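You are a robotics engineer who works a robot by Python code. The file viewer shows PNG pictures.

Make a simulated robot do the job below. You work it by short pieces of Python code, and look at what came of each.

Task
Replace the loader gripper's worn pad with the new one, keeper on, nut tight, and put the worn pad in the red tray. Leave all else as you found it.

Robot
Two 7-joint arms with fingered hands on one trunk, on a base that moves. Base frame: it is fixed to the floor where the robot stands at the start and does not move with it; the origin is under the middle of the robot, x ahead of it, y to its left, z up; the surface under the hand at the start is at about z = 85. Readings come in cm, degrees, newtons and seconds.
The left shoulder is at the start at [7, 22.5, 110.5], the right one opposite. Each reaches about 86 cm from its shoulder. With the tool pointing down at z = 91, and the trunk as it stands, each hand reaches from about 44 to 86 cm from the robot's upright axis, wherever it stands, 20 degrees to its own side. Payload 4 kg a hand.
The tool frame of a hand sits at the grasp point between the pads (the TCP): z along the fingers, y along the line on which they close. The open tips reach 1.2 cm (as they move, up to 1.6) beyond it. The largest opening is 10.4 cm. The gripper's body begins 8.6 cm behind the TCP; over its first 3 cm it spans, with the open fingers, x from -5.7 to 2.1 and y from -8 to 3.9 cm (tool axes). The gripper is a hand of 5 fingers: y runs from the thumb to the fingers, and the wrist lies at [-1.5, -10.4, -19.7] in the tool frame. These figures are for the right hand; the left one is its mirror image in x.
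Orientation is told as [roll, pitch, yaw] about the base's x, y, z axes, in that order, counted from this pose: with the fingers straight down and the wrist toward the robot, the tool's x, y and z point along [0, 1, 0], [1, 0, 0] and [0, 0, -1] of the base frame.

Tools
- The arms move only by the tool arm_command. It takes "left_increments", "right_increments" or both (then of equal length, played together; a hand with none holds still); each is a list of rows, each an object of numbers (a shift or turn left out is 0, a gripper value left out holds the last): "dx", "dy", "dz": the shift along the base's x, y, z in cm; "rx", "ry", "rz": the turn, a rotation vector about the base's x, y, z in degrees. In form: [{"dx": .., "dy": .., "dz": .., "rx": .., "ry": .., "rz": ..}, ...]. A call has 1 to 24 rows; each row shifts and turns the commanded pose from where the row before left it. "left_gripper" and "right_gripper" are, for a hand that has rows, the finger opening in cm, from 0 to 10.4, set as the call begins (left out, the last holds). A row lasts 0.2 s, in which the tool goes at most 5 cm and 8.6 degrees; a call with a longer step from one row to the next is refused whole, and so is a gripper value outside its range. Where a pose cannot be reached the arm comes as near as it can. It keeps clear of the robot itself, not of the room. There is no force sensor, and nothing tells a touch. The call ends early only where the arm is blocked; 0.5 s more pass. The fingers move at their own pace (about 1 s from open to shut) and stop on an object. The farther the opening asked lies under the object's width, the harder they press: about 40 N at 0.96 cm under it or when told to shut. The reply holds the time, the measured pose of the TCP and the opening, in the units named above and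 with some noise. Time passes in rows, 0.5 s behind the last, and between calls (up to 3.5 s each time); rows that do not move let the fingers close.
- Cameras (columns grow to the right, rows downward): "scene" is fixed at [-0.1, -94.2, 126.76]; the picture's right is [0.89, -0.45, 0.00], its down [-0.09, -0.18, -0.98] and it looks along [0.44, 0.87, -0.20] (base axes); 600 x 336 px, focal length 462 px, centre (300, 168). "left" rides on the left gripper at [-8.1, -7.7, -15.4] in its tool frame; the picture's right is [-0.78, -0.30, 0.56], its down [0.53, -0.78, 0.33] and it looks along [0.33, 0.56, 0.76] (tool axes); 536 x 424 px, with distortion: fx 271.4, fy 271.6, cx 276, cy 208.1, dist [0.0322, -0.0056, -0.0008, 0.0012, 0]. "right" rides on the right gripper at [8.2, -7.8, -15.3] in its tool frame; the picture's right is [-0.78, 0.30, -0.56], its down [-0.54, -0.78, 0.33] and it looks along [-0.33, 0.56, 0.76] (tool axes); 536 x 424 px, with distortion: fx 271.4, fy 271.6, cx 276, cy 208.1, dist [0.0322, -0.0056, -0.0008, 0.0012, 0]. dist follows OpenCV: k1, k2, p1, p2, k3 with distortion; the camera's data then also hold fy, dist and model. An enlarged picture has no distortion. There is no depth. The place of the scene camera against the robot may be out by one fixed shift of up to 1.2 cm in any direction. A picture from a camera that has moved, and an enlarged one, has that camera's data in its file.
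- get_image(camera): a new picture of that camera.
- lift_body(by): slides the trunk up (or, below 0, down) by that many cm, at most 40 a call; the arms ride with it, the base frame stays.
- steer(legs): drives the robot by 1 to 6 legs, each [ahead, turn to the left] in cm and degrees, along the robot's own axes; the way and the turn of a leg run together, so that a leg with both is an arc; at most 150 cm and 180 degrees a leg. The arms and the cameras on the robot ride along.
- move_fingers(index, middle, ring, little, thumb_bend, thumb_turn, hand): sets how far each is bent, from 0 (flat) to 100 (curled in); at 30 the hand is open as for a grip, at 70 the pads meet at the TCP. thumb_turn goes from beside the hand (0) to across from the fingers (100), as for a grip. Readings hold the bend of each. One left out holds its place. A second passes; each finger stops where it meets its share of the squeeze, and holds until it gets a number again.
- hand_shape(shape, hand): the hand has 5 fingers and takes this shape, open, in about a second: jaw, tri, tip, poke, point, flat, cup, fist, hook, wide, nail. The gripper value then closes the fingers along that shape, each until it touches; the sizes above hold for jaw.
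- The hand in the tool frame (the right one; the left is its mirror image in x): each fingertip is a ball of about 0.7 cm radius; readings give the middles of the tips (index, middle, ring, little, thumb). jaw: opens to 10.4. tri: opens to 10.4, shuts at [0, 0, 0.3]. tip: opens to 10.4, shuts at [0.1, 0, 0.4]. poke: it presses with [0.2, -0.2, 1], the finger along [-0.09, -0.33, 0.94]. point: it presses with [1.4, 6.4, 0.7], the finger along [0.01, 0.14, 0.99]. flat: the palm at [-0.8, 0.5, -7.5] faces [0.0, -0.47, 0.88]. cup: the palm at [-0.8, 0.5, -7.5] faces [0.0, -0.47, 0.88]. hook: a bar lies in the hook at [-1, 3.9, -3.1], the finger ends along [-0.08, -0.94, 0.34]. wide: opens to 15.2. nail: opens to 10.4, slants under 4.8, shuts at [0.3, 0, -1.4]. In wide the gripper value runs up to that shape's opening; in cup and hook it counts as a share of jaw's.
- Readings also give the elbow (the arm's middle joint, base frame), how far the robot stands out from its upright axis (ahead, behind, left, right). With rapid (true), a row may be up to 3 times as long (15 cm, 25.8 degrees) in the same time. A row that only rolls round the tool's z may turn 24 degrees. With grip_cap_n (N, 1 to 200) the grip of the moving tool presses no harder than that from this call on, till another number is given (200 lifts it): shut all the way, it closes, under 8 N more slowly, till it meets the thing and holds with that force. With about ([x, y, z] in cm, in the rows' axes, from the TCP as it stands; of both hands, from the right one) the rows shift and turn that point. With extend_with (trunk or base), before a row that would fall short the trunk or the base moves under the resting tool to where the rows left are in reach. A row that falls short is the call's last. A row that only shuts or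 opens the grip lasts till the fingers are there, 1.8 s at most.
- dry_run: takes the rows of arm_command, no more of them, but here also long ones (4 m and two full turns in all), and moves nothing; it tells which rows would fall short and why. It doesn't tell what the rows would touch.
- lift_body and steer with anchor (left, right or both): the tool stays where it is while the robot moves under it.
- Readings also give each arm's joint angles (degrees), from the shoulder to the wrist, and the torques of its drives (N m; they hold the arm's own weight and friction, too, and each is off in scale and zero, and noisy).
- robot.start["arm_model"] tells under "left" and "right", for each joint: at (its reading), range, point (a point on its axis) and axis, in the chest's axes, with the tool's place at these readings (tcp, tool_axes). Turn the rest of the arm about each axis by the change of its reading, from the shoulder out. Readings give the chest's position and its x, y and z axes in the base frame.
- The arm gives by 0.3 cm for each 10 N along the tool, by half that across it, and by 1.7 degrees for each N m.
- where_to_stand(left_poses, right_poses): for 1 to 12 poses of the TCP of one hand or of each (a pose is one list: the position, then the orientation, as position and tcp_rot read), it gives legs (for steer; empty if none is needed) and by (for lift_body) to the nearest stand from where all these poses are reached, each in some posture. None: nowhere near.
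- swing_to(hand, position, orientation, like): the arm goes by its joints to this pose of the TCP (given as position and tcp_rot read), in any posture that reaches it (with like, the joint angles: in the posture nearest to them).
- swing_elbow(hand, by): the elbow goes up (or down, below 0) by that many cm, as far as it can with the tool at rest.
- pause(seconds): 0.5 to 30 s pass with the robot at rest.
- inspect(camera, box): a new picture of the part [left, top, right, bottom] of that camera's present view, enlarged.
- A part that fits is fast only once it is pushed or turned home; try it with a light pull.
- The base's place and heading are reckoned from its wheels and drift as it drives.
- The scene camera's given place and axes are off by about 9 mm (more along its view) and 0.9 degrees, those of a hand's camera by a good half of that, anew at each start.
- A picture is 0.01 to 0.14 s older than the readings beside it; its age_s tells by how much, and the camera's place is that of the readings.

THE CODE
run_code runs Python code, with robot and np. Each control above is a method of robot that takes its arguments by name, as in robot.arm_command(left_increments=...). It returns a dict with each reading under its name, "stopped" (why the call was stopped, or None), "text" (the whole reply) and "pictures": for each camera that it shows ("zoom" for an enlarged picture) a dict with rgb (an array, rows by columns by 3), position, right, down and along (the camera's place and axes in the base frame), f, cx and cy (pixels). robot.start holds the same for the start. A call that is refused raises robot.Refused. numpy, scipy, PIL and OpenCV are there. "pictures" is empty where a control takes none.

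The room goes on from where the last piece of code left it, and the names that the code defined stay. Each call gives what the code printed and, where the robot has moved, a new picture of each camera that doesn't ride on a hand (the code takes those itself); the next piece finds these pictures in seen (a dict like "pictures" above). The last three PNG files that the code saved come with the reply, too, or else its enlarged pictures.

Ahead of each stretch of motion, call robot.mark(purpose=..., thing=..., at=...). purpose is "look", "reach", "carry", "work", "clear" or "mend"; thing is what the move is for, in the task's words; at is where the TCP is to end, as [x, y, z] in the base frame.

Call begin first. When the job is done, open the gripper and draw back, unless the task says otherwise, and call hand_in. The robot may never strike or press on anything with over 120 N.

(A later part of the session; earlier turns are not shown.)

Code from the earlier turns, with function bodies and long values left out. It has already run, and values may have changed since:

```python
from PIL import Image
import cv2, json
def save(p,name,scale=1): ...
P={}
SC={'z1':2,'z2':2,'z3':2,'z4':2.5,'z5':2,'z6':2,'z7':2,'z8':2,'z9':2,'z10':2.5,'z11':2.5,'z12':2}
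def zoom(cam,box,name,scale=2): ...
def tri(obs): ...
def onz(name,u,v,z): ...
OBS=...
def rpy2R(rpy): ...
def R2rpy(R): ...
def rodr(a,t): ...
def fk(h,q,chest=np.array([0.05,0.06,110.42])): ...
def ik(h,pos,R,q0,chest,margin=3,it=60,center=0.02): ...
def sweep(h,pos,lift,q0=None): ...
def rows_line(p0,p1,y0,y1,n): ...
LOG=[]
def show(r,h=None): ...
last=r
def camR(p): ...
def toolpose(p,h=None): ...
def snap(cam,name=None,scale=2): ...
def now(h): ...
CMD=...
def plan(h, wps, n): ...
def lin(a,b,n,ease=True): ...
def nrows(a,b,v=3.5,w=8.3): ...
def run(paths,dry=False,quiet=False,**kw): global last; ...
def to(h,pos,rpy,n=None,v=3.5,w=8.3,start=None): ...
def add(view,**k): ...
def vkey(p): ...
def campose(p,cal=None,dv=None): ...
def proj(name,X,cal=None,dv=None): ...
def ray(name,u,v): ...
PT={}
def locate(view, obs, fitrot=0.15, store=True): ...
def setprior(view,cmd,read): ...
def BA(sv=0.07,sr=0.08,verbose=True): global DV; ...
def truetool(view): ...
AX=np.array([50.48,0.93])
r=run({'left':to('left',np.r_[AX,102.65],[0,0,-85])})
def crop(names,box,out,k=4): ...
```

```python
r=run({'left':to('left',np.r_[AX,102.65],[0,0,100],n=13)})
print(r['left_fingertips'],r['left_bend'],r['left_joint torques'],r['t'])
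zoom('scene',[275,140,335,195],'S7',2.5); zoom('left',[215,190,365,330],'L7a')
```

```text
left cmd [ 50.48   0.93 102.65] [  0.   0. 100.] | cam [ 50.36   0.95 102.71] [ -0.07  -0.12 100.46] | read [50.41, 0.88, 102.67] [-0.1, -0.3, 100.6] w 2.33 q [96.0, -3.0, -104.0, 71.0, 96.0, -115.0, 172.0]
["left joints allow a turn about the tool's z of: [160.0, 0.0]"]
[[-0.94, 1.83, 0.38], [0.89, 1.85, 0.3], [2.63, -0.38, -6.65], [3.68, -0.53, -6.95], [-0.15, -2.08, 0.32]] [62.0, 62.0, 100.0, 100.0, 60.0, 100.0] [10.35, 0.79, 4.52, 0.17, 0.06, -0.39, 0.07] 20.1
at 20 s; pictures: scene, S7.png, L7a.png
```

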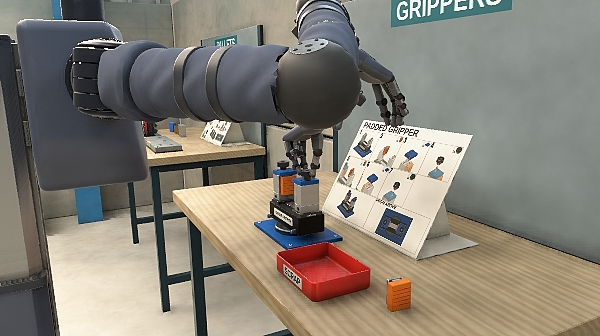

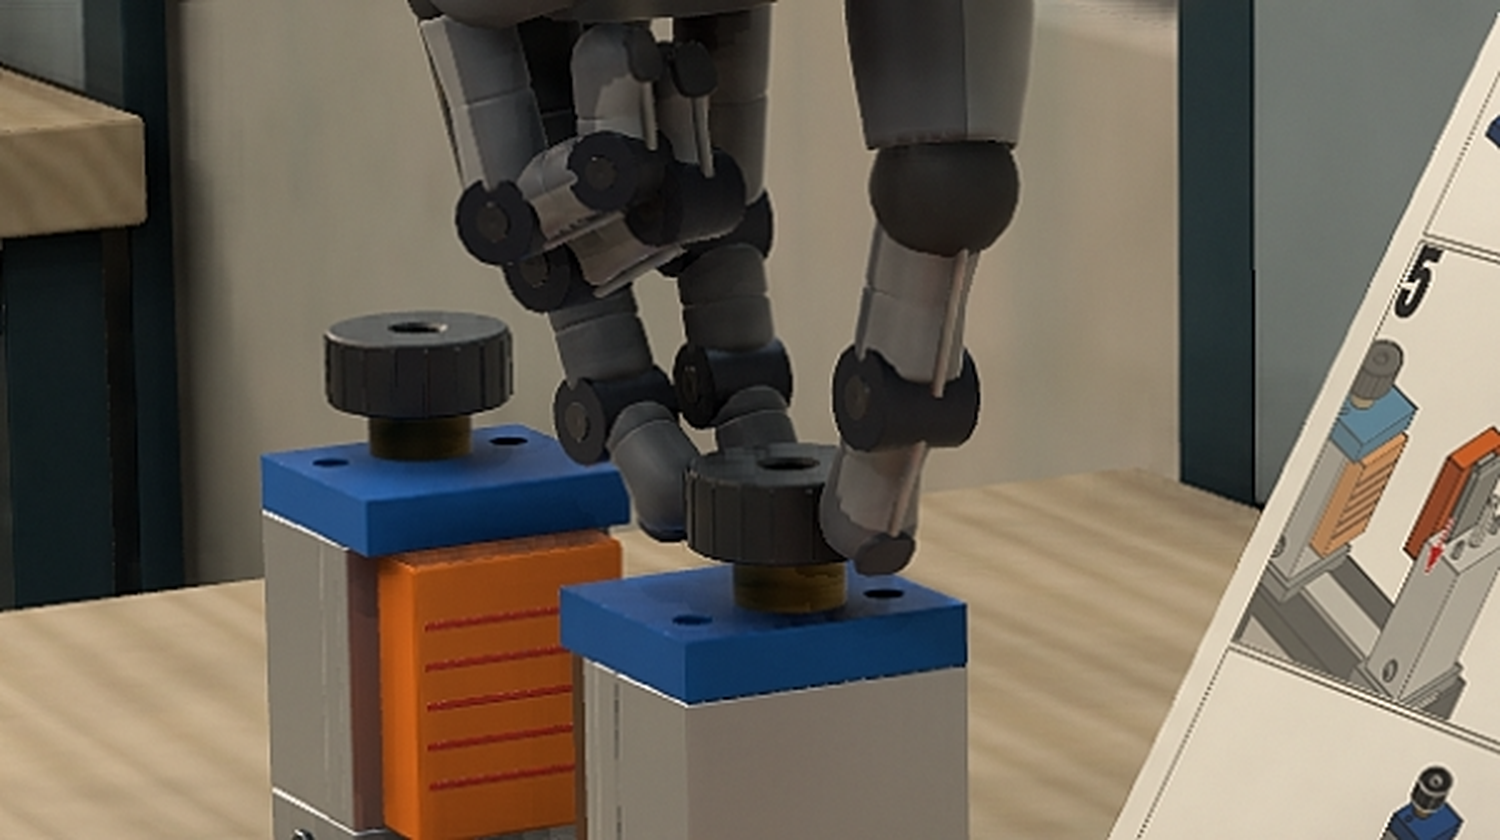

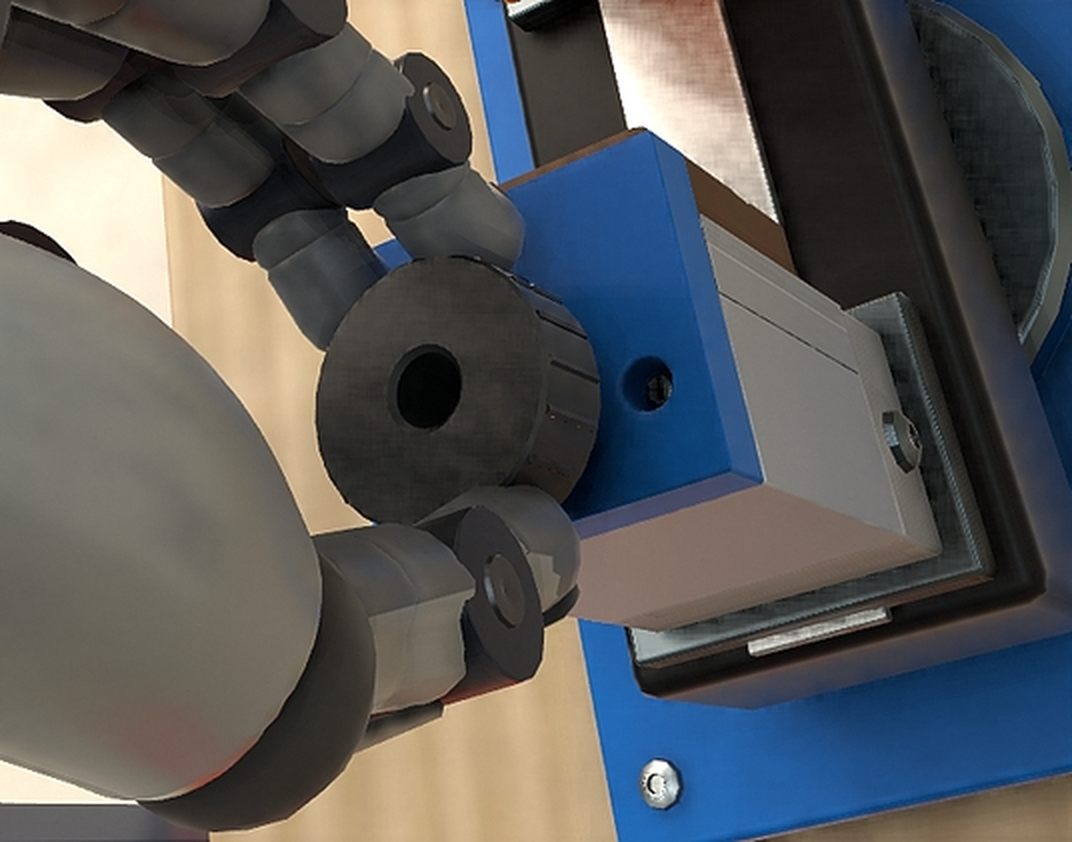

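```python
add('L7a',kD=(654,134),kB=(731,472),pin2=(647,383),s2=(657,783))
add('L6a',kA=(665,253),kC=(784,613),kD=(417,729),pin1=(640,372),wp1=(802,698))
setprior('L7a',np.r_[AX,102.65],[50.41,.88,102.67]); setprior('L6a',np.r_[AX,102.65],[50.39,.88,102.63])
BA(verbose=False)
for v in ('L6a','L7a'): t,R=truetool(v); print(v,t,R2rpy(R))
print({k:PT[k] for k in ('kA','kB','kC','kD','nut','pin1','pin2')})
def circ(c,r,z,n=48): a=np.linspace(0,2*np.pi,n); return np.c_[c[0]+r*np.cos(a),c[1]+r*np.sin(a),np.full(n,z)]
def overlay(view,curves,box=None,out='o.png',k=1):
    s=SC[view]; im=cv2.resize(P[view]['rgb'],None,fx=s*k,fy=s*k,interpolation=cv2.INTER_CUBIC)
    cols=[(0,255,0),(255,0,255),(0,255,255),(255,255,0),(255,0,0),(255,255,255)]
    for i,c in enumerate(curves):
        cv2.polylines(im,[np.round(proj(view,np.array(c))*k*16).astype(np.int32)],False,cols[i%6],1,cv2.LINE_AA,4)
    if box: im=im[int(box[1]*k):int(box[3]*k),int(box[0]*k):int(box[2]*k)]
    if out: Image.fromarray(im).save(out)
    return im
c=PT['nut']
a=overlay('z7',[circ(c,.4,z) for z in (102.3,101.8,101.3)],[360,180,490,310],None,4)
b=overlay('L1a',[circ(c,.4,z) for z in (102.3,101.8,101.3)],[160,230,290,360],None,4)
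Image.fromarray(np.hstack([a,b])).save('o.png')
```

```text
cost 838.1270148140959
{'left': array([-0.089,  0.163, -0.055, -0.19 ,  0.801, -0.102]), 'right': array([ 0.814, -0.124, -0.688, -0.393,  0.456, -0.425]), 'scene': array([ 0.118,  0.154,  0.229, -0.459,  0.102,  1.032])}
L6a [ 50.389   0.943 102.696] [  0.028  -0.258 -84.834]
L7a [ 50.452   0.965 102.764] [ -0.242  -0.2   100.512]
{'kA': array([ 47.962,  -0.319, 100.707]), 'kB': array([ 52.898,  -0.341, 100.701]), 'kC': array([ 47.991,   4.108, 100.668]), 'kD': array([ 52.922,   4.093, 100.67 ]), 'nut': array([ 50.435,   0.93 , 102.895]), 'pin1': array([ 48.728,   0.939, 100.7  ]), 'pin2': array([ 52.132,   0.939, 100.712])}
at 20 s; pictures: o.png
```

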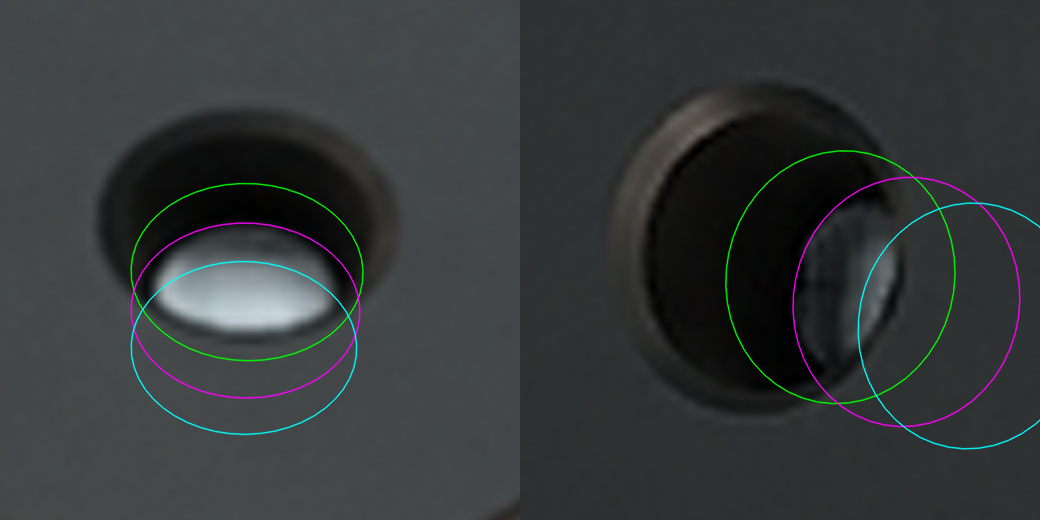

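```python
for k in OBS:
    for v,a,b in OBS[k]:
        e=proj(v,PT[k])-[a,b]
        if np.abs(e).max()>3: print(k,v,e)
```

```text
kC L1a [ 1.16  -3.086]
kC L6a [-0.646 -3.352]
kD L3a [-0.619  3.672]
kD L7a [-3.028 -0.141]
kD L6a [ 2.72  22.064]
s2 L3c [-3.346  0.233]
s2 L7a [ 640.98  -139.101]
pin2 L7a [0.091 3.48 ]
at 20 s; pictures: none, as the robot has not moved
```

```python
OBS['s2']=[o for o in OBS['s2'] if o[0]!='L7a']; add('L7a',s1=(657,783)); OBS['kD']=[o for o in OBS['kD'] if o[0]!='L6a']
BA(verbose=False); print({k:PT[k] for k in ('kA','kB','kC','kD','nut','pin1','pin2')})
def nut_rise(name,guess=0.0):
    # height of the nut's top hole in the fixed scene zoom, relative to the start (cm)
    g=cv2.cvtColor(P[name]['rgb'],cv2.COLOR_RGB2GRAY).astype(np.float32); g0=cv2.cvtColor(P['S4']['rgb'],cv2.COLOR_RGB2GRAY).astype(np.float32)
    T=g0[182:197,296:328]; y0=int(round(182-guess/0.0398))
    Wn=g[y0-9:y0+24,293:331]; m=cv2.matchTemplate(Wn,T,cv2.TM_CCOEFF_NORMED); j,i=np.unravel_index(m.argmax(),m.shape)
    d=0
    if 0<j<m.shape[0]-1: a,b,c=m[j-1:j+2,i]; d=0.5*(a-c)/(a-2*b+c)
    return round((182-(y0-9+j+d))*0.0398,3),round(float(m.max()),2),i-3
print(nut_rise('S5'),nut_rise('S7',.1))
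YA,YB=-205,95
def rewind(z,yaw,hold=1):
    w=[tuple(CMD['left'])]*hold+to('left',np.r_[AX,z],[0,0,yaw],n=17)
    return run({'left':w},left_gripper=4.8,quiet=True)
def stroke(z,yaw,n=20,grip=2.0,hold=2):
    w=[tuple(CMD['left'])]*hold+to('left',np.r_[AX,z],[0,0,yaw],n=n)
    return run({'left':w},left_gripper=grip)
robot.mark(purpose='work',thing='nut',at=[50.45,0.95,102.9])
try:
    r=rewind(102.7,YA)
except robot.Refused as e:
    print('refused',e); r=rewind(102.65,YA)
print(r['left_position'],r['left_tcp_rot'],r['left_joint angles'],r['t'])
zoom('scene',[275,140,335,195],'S8',2.5); print(nut_rise('S8',.1))
```

```text
cost 36.102344593095324
{'left': array([-0.092,  0.072, -0.03 , -0.397,  0.828,  0.008]), 'right': array([ 0.786, -0.026, -0.645, -0.246,  0.445, -0.339]), 'scene': array([ 0.077,  0.298,  0.254, -0.384,  0.121,  0.996])}
{'kA': array([ 47.961,  -0.317, 100.708]), 'kB': array([ 52.893,  -0.338, 100.705]), 'kC': array([ 47.994,   4.107, 100.671]), 'kD': array([ 52.916,   4.105, 100.643]), 'nut': array([ 50.431,   0.936, 102.897]), 'pin1': array([ 48.727,   0.939, 100.705]), 'pin2': array([ 52.129,   0.942, 100.715])}
(np.float64(0.0), 1.0, np.int64(0)) (np.float64(0.095), 0.8, np.int64(1))
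["left joints allow a turn about the tool's z of: [30.0, -140.0]"]
[50.43, 0.92, 102.63] [0.1, -0.3, 155.3] [90.5, -2.2, -98.6, 52.8, 115.3, -115.4, -146.7] 25.2
(np.float64(0.104), 0.91, np.int64(0))
at 25 s; pictures: scene, S8.png
```

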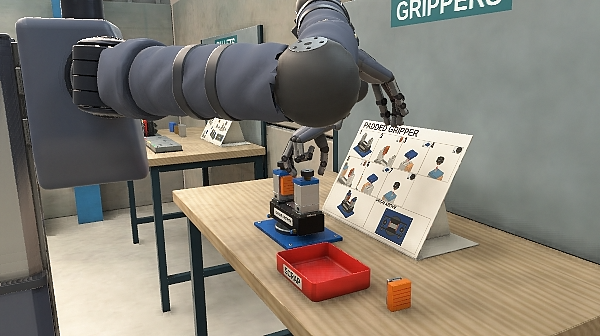

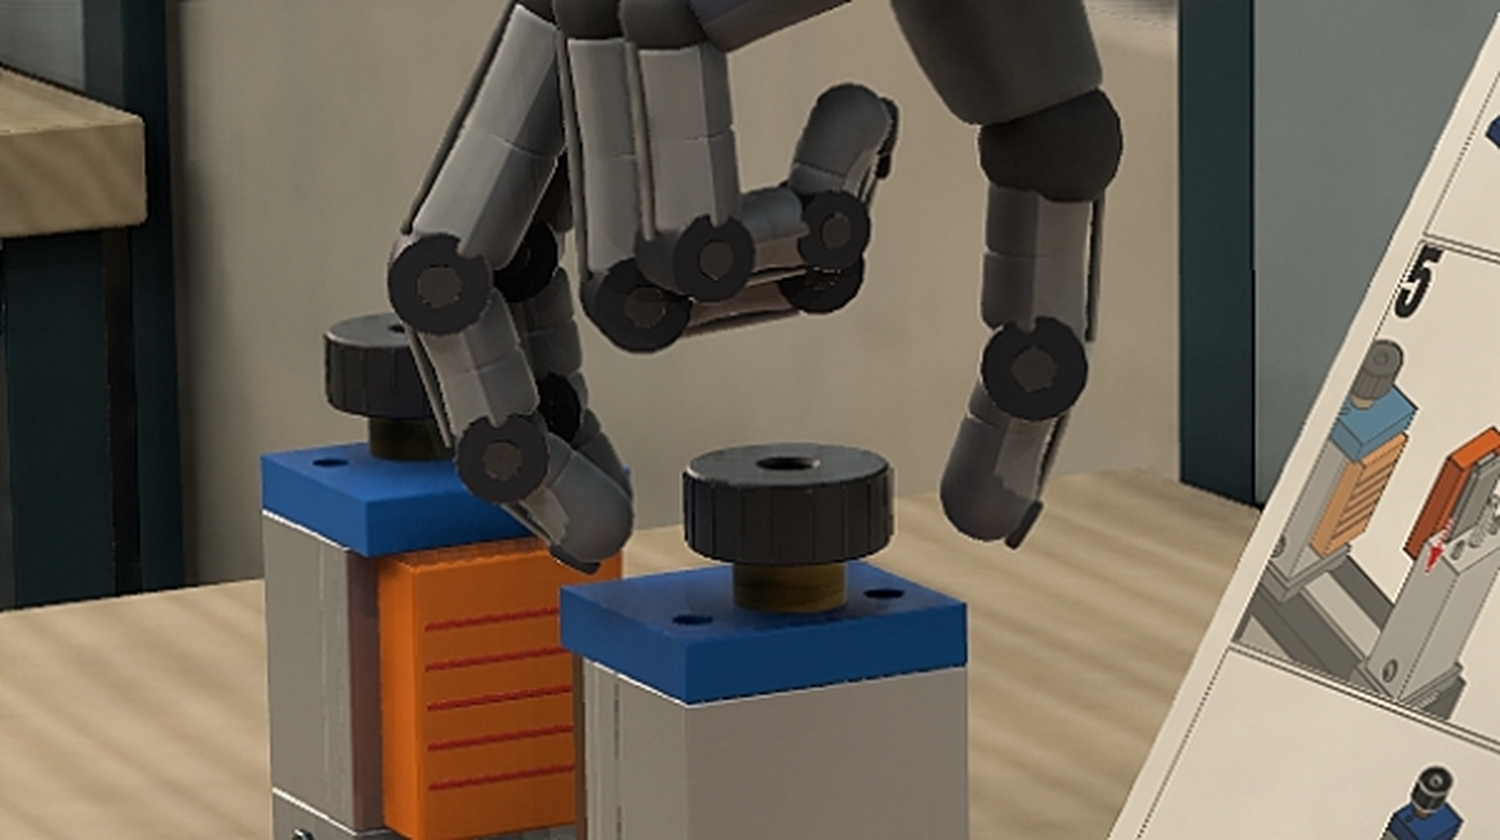

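```python
H=0.104; nstroke=1
def unscrew(maxn):
    global H,nstroke
    for i in range(maxn):
        if CMD['left'][1][2]>0:
            r=rewind(102.6+H,YA)
            if r['stopped']: return
        r=stroke(102.6+H+0.104+0.2,YB); nstroke+=1
        if r['stopped']: return
        zoom('scene',[275,140,335,195],'Sx',2.5); h=nut_rise('Sx',H+0.15)
        print('stroke',nstroke,'rise',h,'expected',round(H+0.104,3),'t',r['t'])
        if abs(h[0]-(H+0.104))>0.045 or h[1]<0.5: return
        H=H+0.104
unscrew(3)
zoom('left',[215,190,365,330],'Lx')
```

```text
left cmd [ 50.48    0.93  103.008] [ 0.  0. 95.] | cam [ 50.23   0.99 102.97] [-0.15 -0.29 95.04] | read [50.38, 0.88, 102.81] [-0.2, -0.3, 95.1] w 2.26 q [96.0, -2.0, -103.0, 74.0, 93.0, -115.0, 169.0]
["left joints allow a turn about the tool's z of: [330.0, 0.0]"]
stroke 2 rise (np.float64(0.204), 0.83, np.int64(0)) expected 0.208 t 30.8
["left joints allow a turn about the tool's z of: [30.0, -140.0]"]
left cmd [ 50.48    0.93  103.112] [ 0.  0. 95.] | cam [ 50.46   0.98 103.14] [ 0.21 -0.   95.5 ] | read [50.43, 1.04, 103.02] [0.2, 0.0, 95.6] w 2.22 q [96.0, -2.0, -103.0, 73.0, 93.0, -115.0, 169.0]
["left joints allow a turn about the tool's z of: [330.0, 0.0]"]
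stroke 3 rise (np.float64(0.301), 0.81, np.int64(0)) expected 0.312 t 41.4
["left joints allow a turn about the tool's z of: [30.0, -140.0]"]
left cmd [ 50.48    0.93  103.216] [ 0.  0. 95.] | cam [ 50.41   1.03 103.34] [ 0.05 -0.23 95.7 ] | read [50.46, 0.93, 103.16] [0.1, -0.1, 95.7] w 2.36 q [97.0, -3.0, -104.0, 73.0, 94.0, -115.0, 169.0]
["left joints allow a turn about the tool's z of: [330.0, 0.0]"]
stroke 4 rise (np.float64(0.404), 0.78, np.int64(0)) expected 0.416 t 52.1
at 52 s; pictures: scene, Sx.png, Lx.png
```

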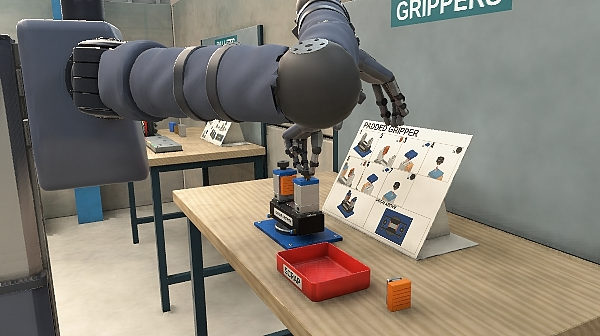

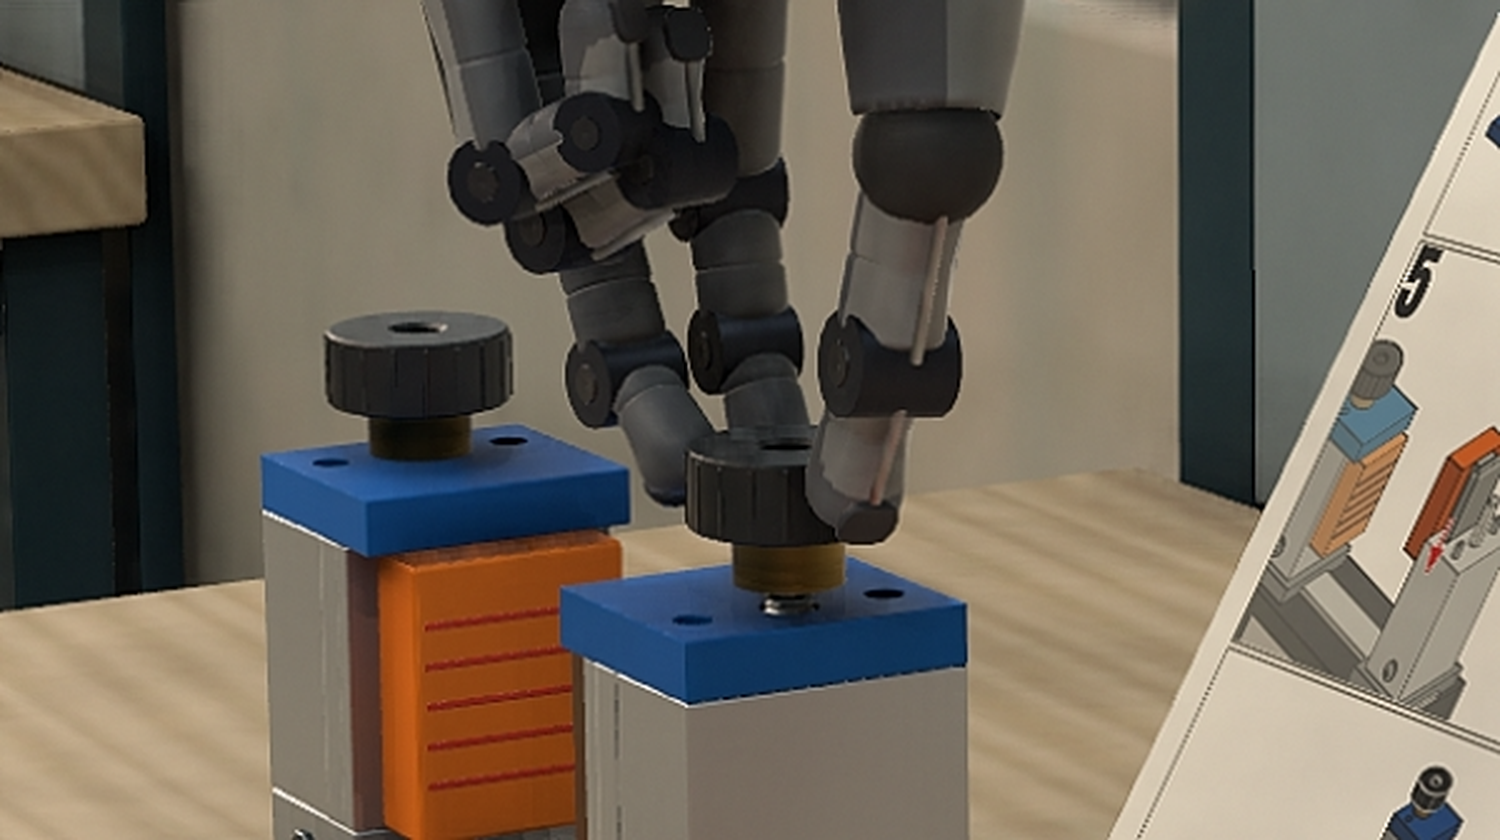

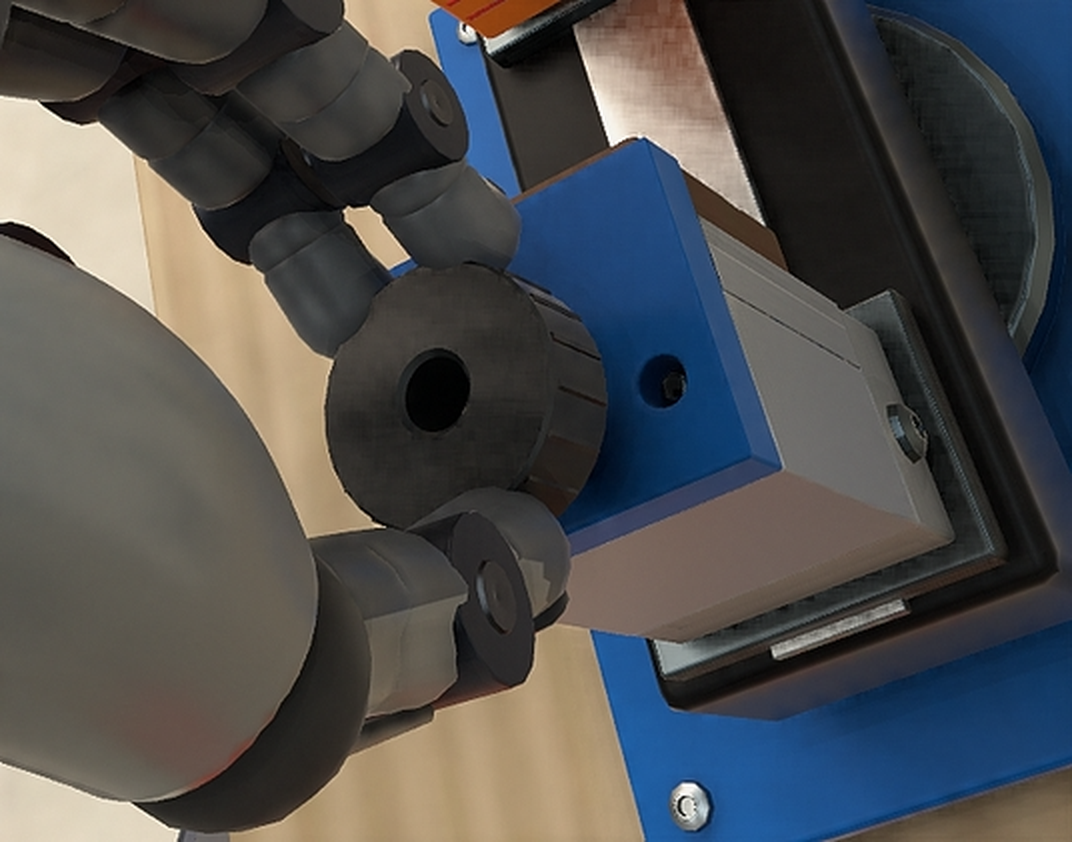

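```python
H=0.41
unscrew(4)
zoom('left',[215,190,365,330],'Lx')
```

```text
["left joints allow a turn about the tool's z of: [30.0, -140.0]"]
left cmd [ 50.48    0.93  103.314] [ 0.  0. 95.] | cam [ 50.34   0.8  103.68] [-0.19  0.01 95.4 ] | read [50.42, 0.92, 103.63] [-0.2, 0.0, 95.4] w 2.33 q [98.0, -3.0, -104.0, 74.0, 95.0, -114.0, 169.0]
["left joints allow a turn about the tool's z of: [330.0, 0.0]"]
stroke 5 rise (np.float64(0.805), 0.53, np.int64(3)) expected 0.514 t 62.7
at 63 s; pictures: scene, Sx.png, Lx.png
```

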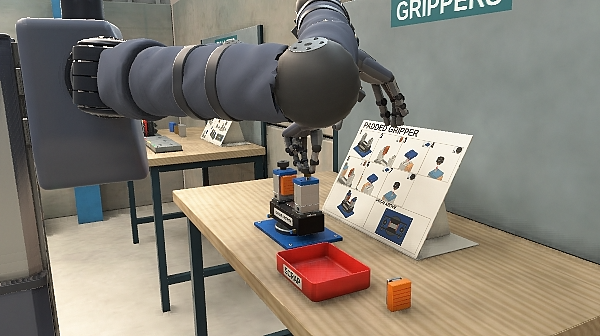

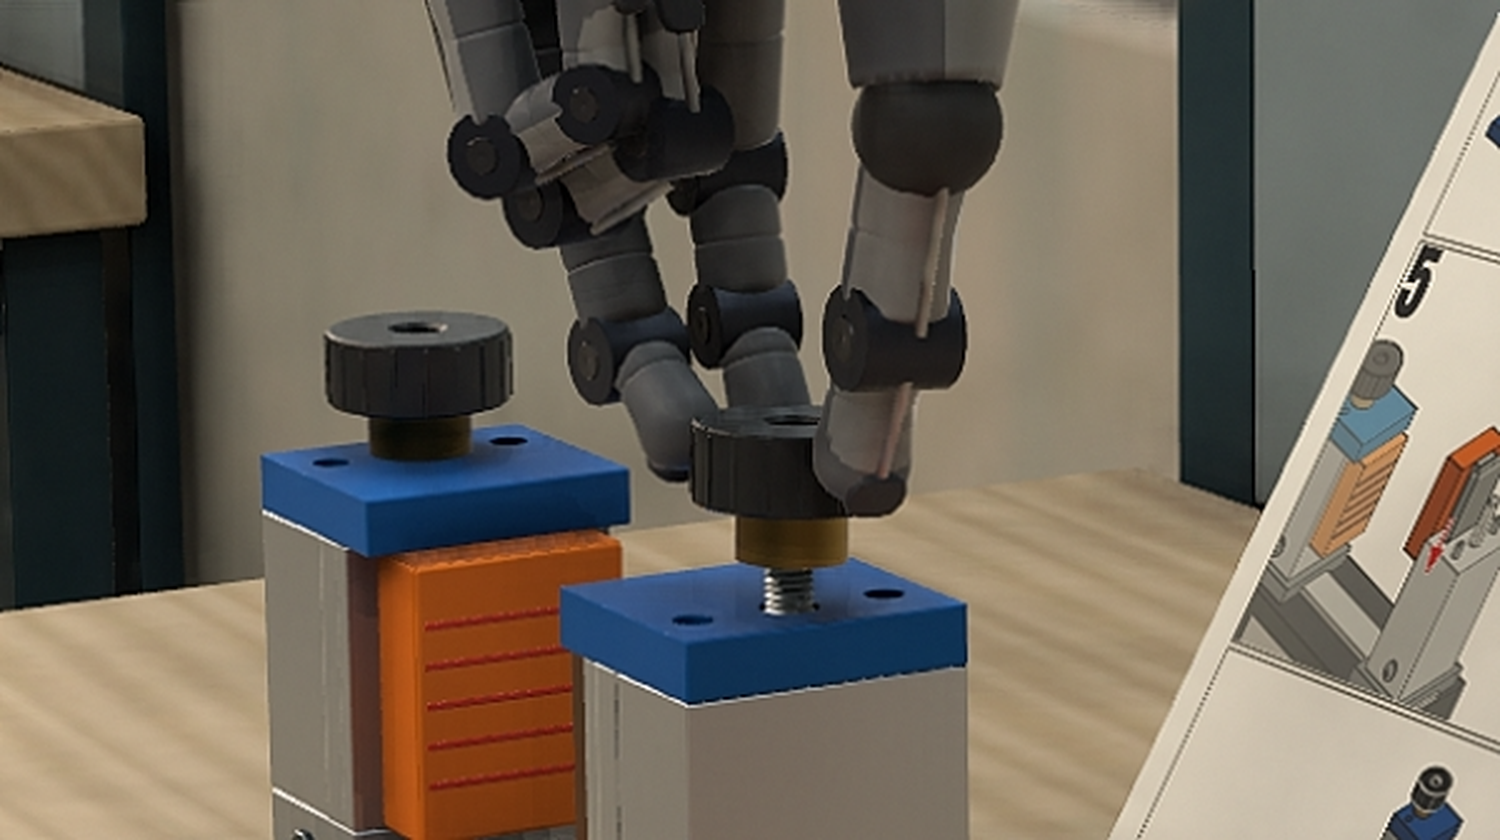

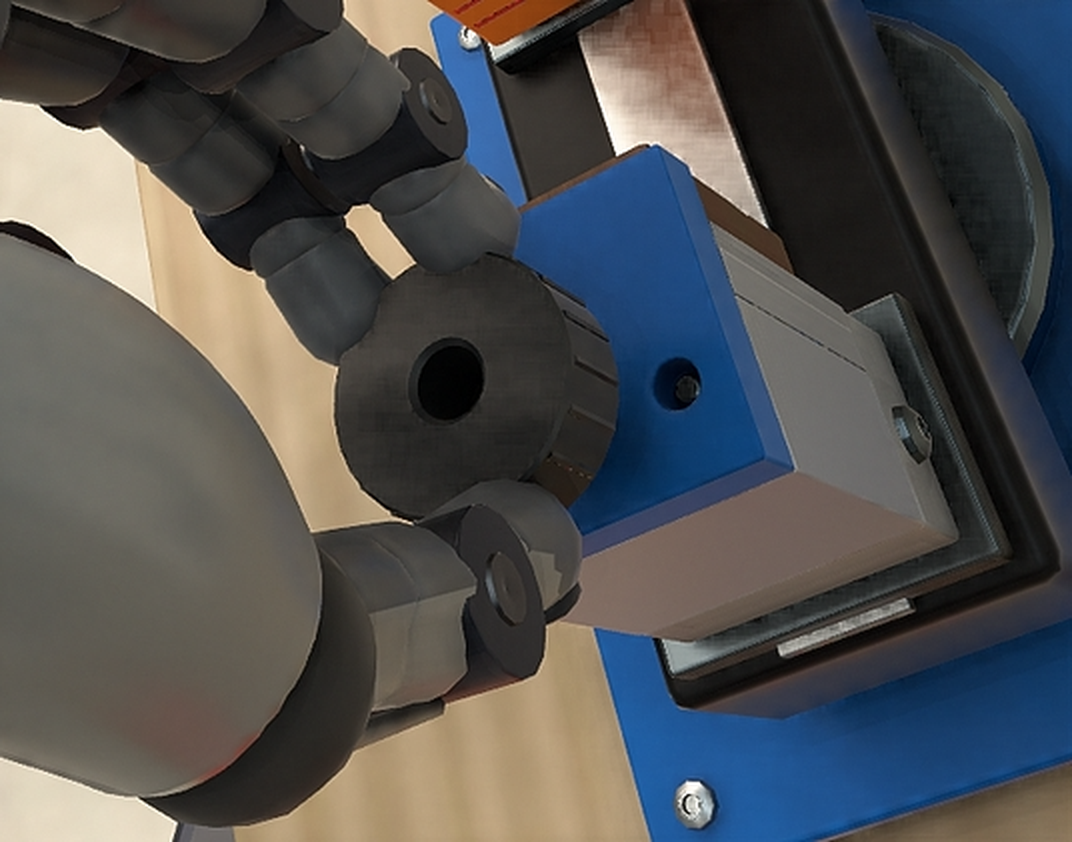

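```python
print(last['left_fingertips'],last['left_bend'],last['left_joint torques'])
for l in LOG[-7:]: print(l['t'],l['left_position'],l['left_joint torques'],l['left_fingertips'][0],l['left_fingertips'][1],l['left_fingertips'][4],l['chest position'])
zoom('scene',[290,152,326,184],'S9',2.5); zoom('left',[235,215,320,300],'L9')
print(now('left'))
```

```text
[[-0.84, 1.9, 0.42], [0.9, 1.82, 0.3], [2.58, -0.4, -6.56], [3.66, -0.53, -7.16], [-0.13, -1.96, 0.28]] [61.0, 62.0, 100.0, 100.0, 61.0, 100.0] [11.17, 1.43, 5.37, -0.06, -0.38, -0.58, 0.16]
30.8 [50.38, 0.88, 102.81] [12.69, 1.44, 5.44, -0.79, -0.8, -0.98, 0.35] [-0.91, 1.81, 0.38] [0.81, 1.78, 0.26] [0.04, -2.04, 0.37] [0.03, -0.23, 125.36]
36.1 [50.42, 0.93, 102.77] [12.69, 0.01, 4.52, 0.28, 0.12, -0.53, 0.24] [-0.87, 3.11, 0.33] [0.9, 3.05, 0.4] [-0.03, -3.21, 0.27] [-0.06, -0.0, 125.7]
41.4 [50.43, 1.04, 103.02] [12.54, 1.17, 5.92, 0.26, -0.18, -1.03, 0.16] [-0.97, 1.71, 0.42] [0.77, 1.84, 0.32] [0.01, -2.03, 0.29] [0.11, -0.06, 125.62]
46.7 [50.27, 0.99, 102.99] [12.7, 0.08, 4.51, 0.45, 0.11, -0.52, 0.23] [-0.96, 3.06, 0.46] [0.82, 3.12, 0.36] [-0.02, -3.18, 0.34] [-0.02, -0.02, 125.68]
52.1 [50.46, 0.93, 103.16] [12.71, 1.51, 5.59, -0.02, -0.36, -0.89, 0.2] [-0.88, 1.95, 0.33] [0.88, 1.82, 0.19] [0.06, -1.97, 0.27] [0.04, -0.03, 125.41]
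57.1 [50.47, 0.96, 103.15] [12.56, 0.14, 4.59, 0.16, 0.1, -0.54, 0.23] [-0.85, 3.03, 0.39] [0.83, 3.12, 0.22] [-0.01, -3.14, 0.34] [0.02, 0.06, 125.5]
62.7 [50.42, 0.92, 103.63] [11.17, 1.43, 5.37, -0.06, -0.38, -0.58, 0.16] [-0.84, 1.9, 0.42] [0.9, 1.82, 0.3] [-0.13, -1.96, 0.28] [0.01, 0.05, 125.53]
(array([ 50.343,   0.797, 103.682]), array([-0.192,  0.006, 95.395]))
at 63 s; pictures: S9.png, L9.png
```

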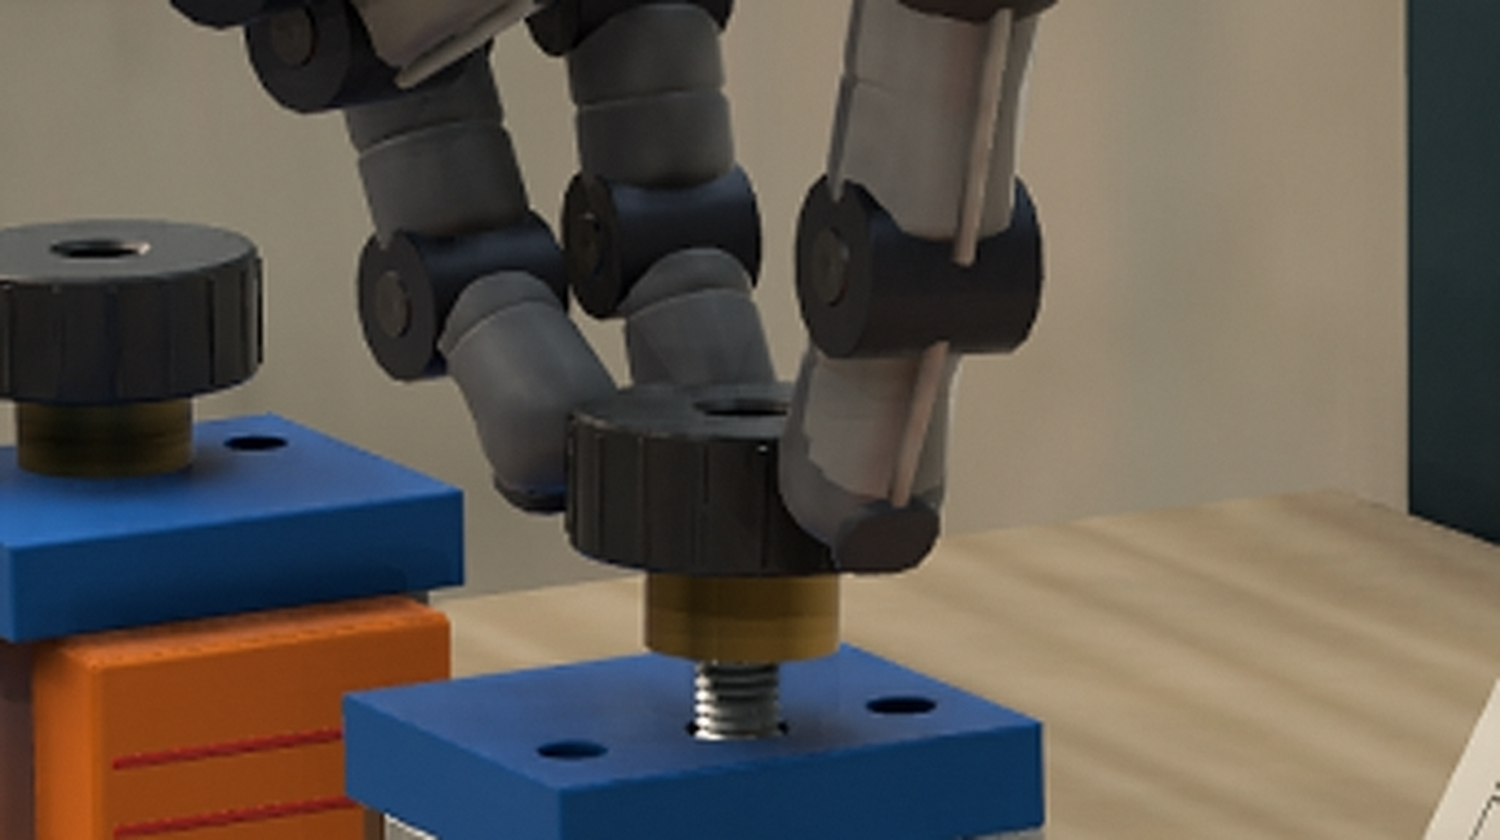

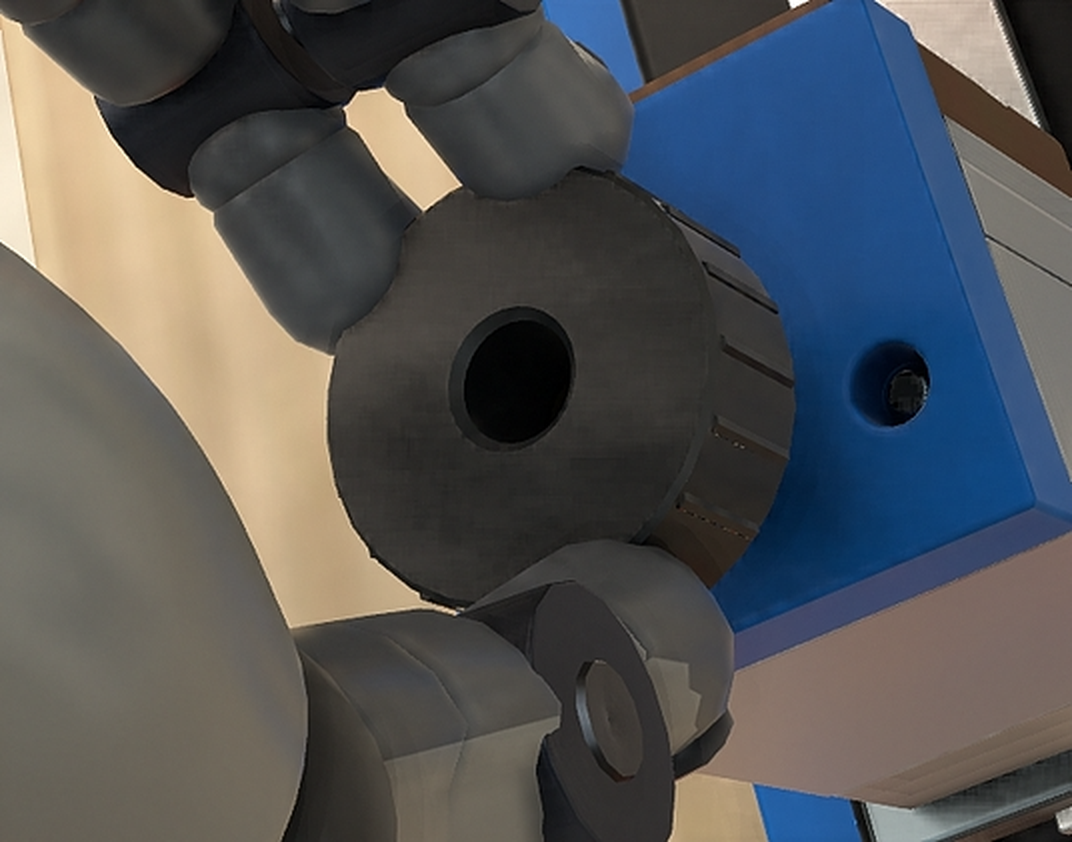

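```python
CMD['left'][0][2]=103.6
robot.mark(purpose='carry',thing='nut',at=[50.45,0.95,107.5])
w=[(np.r_[AX,z],[0,0,95]) for z in (103.8,104.2,104.9,106.0,107.0,107.6)]
r=run({'left':w},grip_cap_n=20)
print(r['left_fingertips'])
zoom('scene',[280,135,336,190],'S10',2.5); zoom('left',[235,215,320,300],'L10'); zoom('left',[280,200,400,310],'L10b')
```

```text
left cmd [ 50.48   0.93 107.6 ] [ 0.  0. 95.] | cam [ 50.27   0.8  107.79] [-0.14 -0.03 95.3 ] | read [50.4, 0.99, 107.63] [-0.1, 0.0, 95.3] w 2.32 q [103.0, -3.0, -105.0, 74.0, 100.0, -115.0, 168.0]
["left joints allow a turn about the tool's z of: [330.0, -10.0]"]
[[-0.84, 1.9, 0.42], [0.74, 1.83, 0.44], [2.58, -0.4, -6.56], [3.66, -0.53, -7.16], [0.03, -2.03, 0.31]]
at 64 s; pictures: scene, S10.png, L10.png, L10b.png
```

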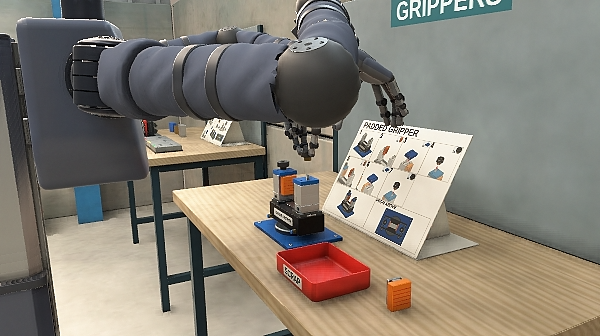

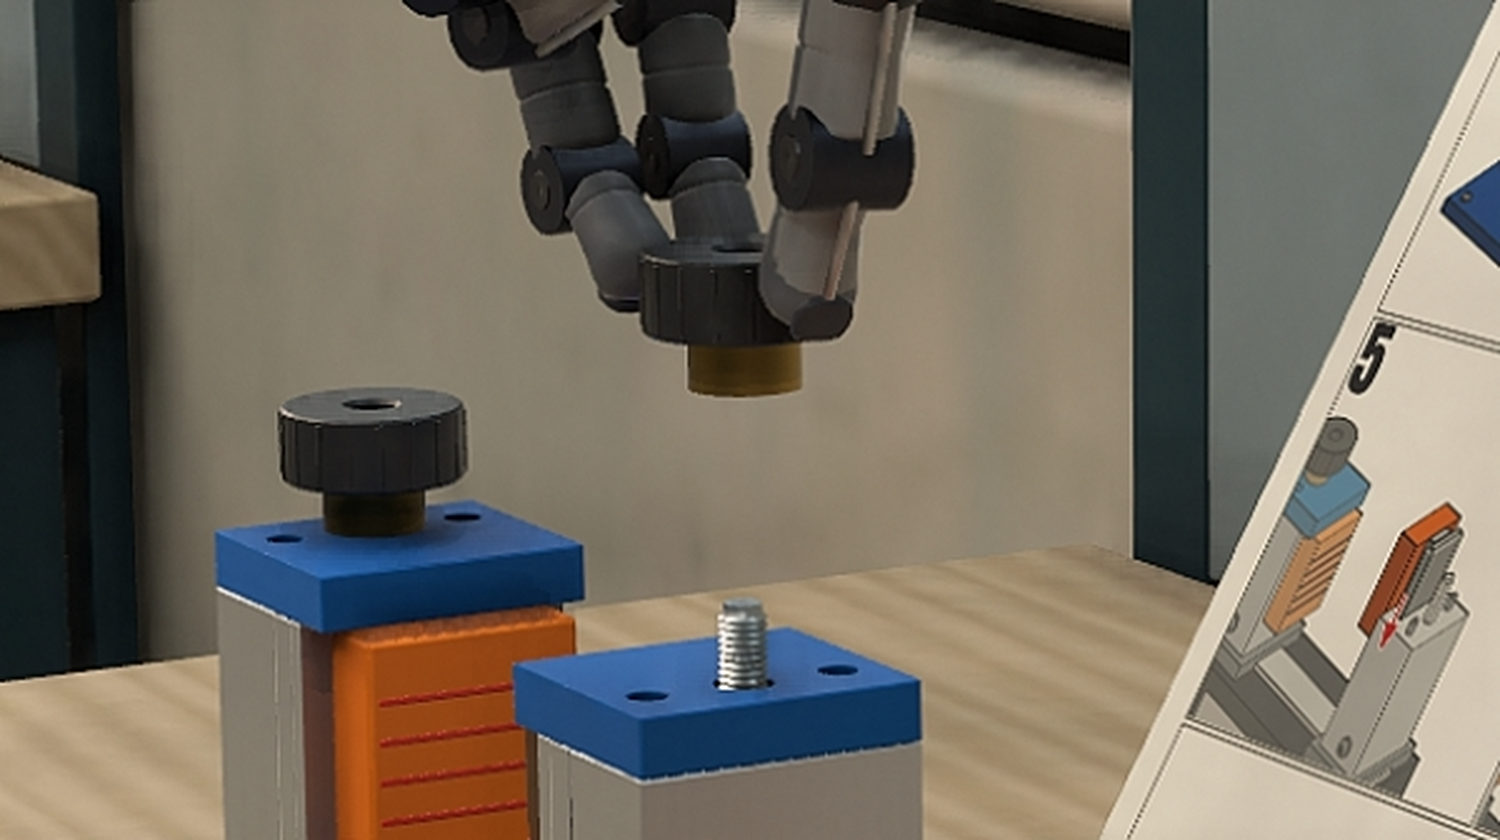

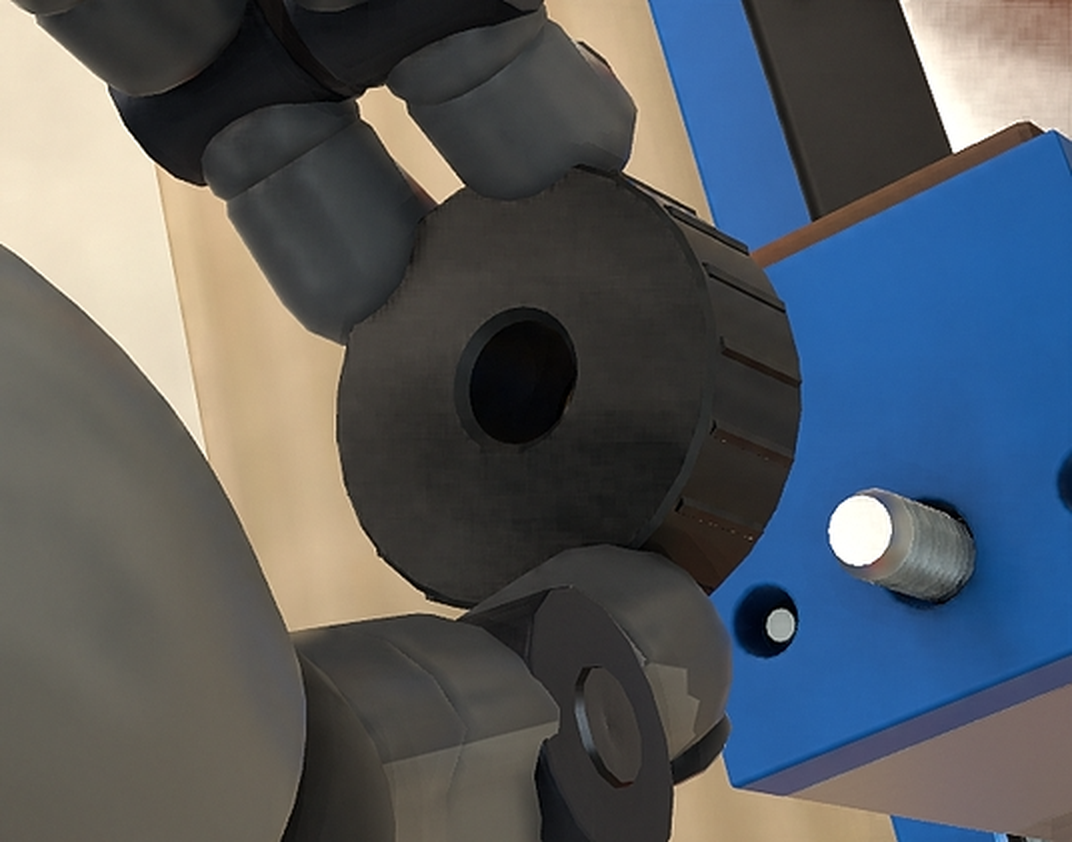

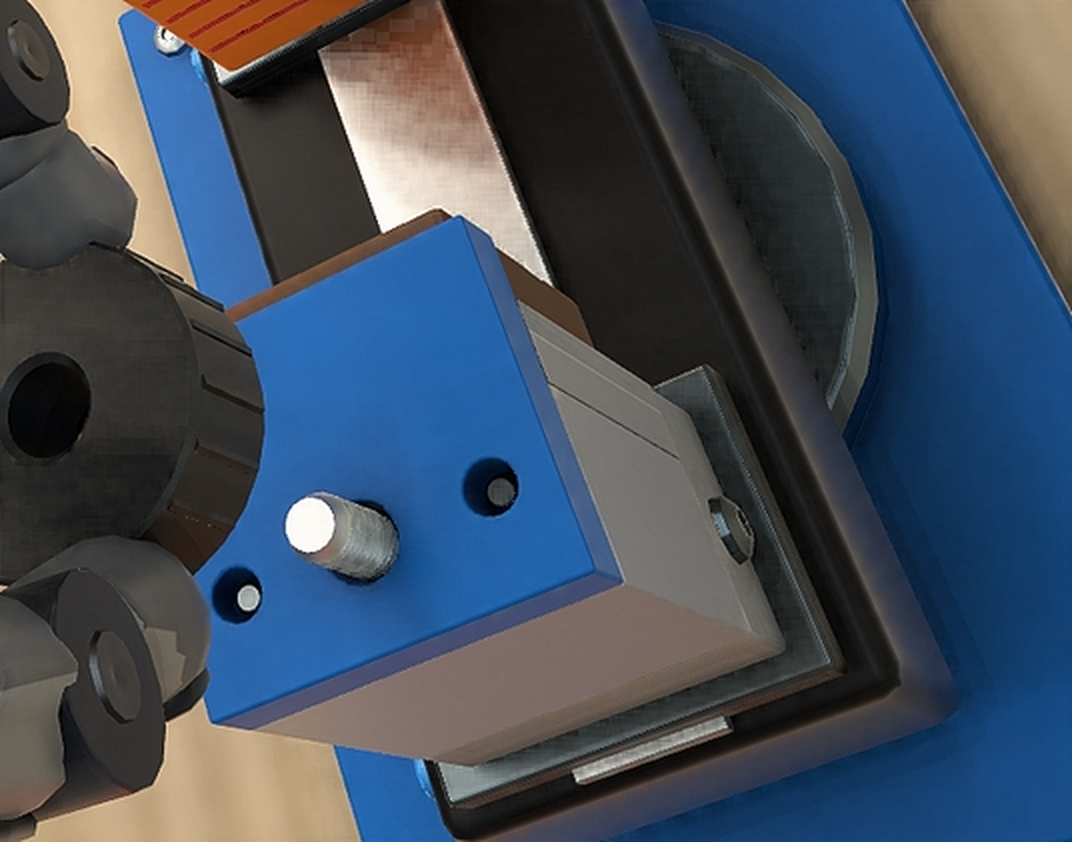

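```python
add('L10b',kD=(460,216),kB=(594,573),kA=(213,722),pin2=(490,486),pin1=(237,595),stud=(310,525)); add('S10',stud=(742,603),kA=(640,714),kB=(921,680),kC=(513,663),kD=(791,627),pin1=(646,696),pin2=(837,670))
setprior('L10b',np.r_[AX,107.6],[50.4,.99,107.63])
BA(verbose=False); print({k:PT[k] for k in ('kA','kB','kC','kD','stud','pin1','pin2')})
for k in OBS:
    for v,a,b in OBS[k]:
        e=proj(v,PT[k])-[a,b]
        if np.abs(e).max()>3.5: print(k,v,e)
print(tri([('z7',365,818),('L1a',950,137),('L2a',552,207)]))
c=tri([('z7',737,318),('L3c',634,625),('z4',1186,704)]); print(c)
def onx(name,u,v,val,ax):
    o,d=ray(name,u,v); return o+d*(val-o[ax])/d[ax]
print(onx('z4',1186,738,c[0][1],1), onx('z4',376,600,18.9,1))
print('nut bottom',onx('S10',745,389,0.9,1),truetool('L10b')[0])
P['sc0']=dict(robot.start['pictures']['scene'],cam='scene');SC['sc0']=1
print('table corner',onz('sc0',174,191,85.1),onz('sc0',300,322,85.1))
def spline(wps,n):
    # smooth path through (pos,rpy) waypoints, near-constant speed with ease
    from scipy.interpolate import PchipInterpolator
    A=np.array([np.r_[p,e] for p,e in wps],float)
    d=np.maximum(np.linalg.norm(np.diff(A[:,:3],axis=0),axis=1)/3.5,np.linalg.norm(np.diff(A[:,3:],axis=0),axis=1)/8.3); s=np.r_[0,np.cumsum(d)]
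    f=PchipInterpolator(s,A,axis=0); w=np.ones(n); w[0]=w[-1]=0.5
    return [(a[:3],a[3:]) for a in f(np.cumsum(w)/w.sum()*s[-1])]
def steps(h,w):
    rows=plan(h,w,0); return max(np.linalg.norm([r['dx'],r['dy'],r['dz']]) for r in rows),max(np.linalg.norm([r['rx'],r['ry'],r['rz']]) for r in rows)
w=spline([CMD['left'],([50.4,14,108],[0,0,62]),([50,25,104],[0,0,35]),([50,29,96],[0,0,12]),([50,29,88.6],[0,0,0])],17)
print(steps('left',w)); run({'left':w},dry=True)
```

```text
cost 42.03646098699561
{'left': array([-0.093,  0.07 , -0.049, -0.368,  0.817,  0.027]), 'right': array([ 0.8  , -0.018, -0.67 , -0.254,  0.452, -0.312]), 'scene': array([ 0.121,  0.358,  0.374, -0.353,  0.096,  0.999])}
{'kA': array([ 47.959,  -0.319, 100.724]), 'kB': array([ 52.883,  -0.355, 100.711]), 'kC': array([ 47.988,   4.105, 100.683]), 'kD': array([ 52.916,   4.098, 100.669]), 'stud': array([ 50.416,   0.942, 101.997]), 'pin1': array([ 48.722,   0.938, 100.713]), 'pin2': array([ 52.117,   0.94 , 100.718])}
kA S10 [-0.222  3.527]
kD L3a [-0.622  3.892]
kD S10 [-4.218  0.966]
(array([43.049, -3.051, 86.049]), array([0.024, 0.037, 0.019]))
(array([57.782, -3.11 , 86.137]), array([0.061, 0.028, 0.045]))
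[57.827 -3.11  85.193] [43.204 18.9   85.013]
nut bottom [ 50.511   0.9   105.394] [ 50.421   0.932 107.684]
table corner [32.232 68.137 85.1  ] [ 31.63  -31.147  85.1  ]
(np.float64(2.9542165791890094), np.float64(6.716362956598762))
every row is in reach
left fingertips at the last pose, as now bent (base frame): [[51.8, 28.1, 88.2], [51.7, 29.8, 88.2], [49.5, 31.5, 95.2], [49.4, 32.7, 95.7], [47.9, 29.0, 88.3]]
at 64 s; pictures: scene
```

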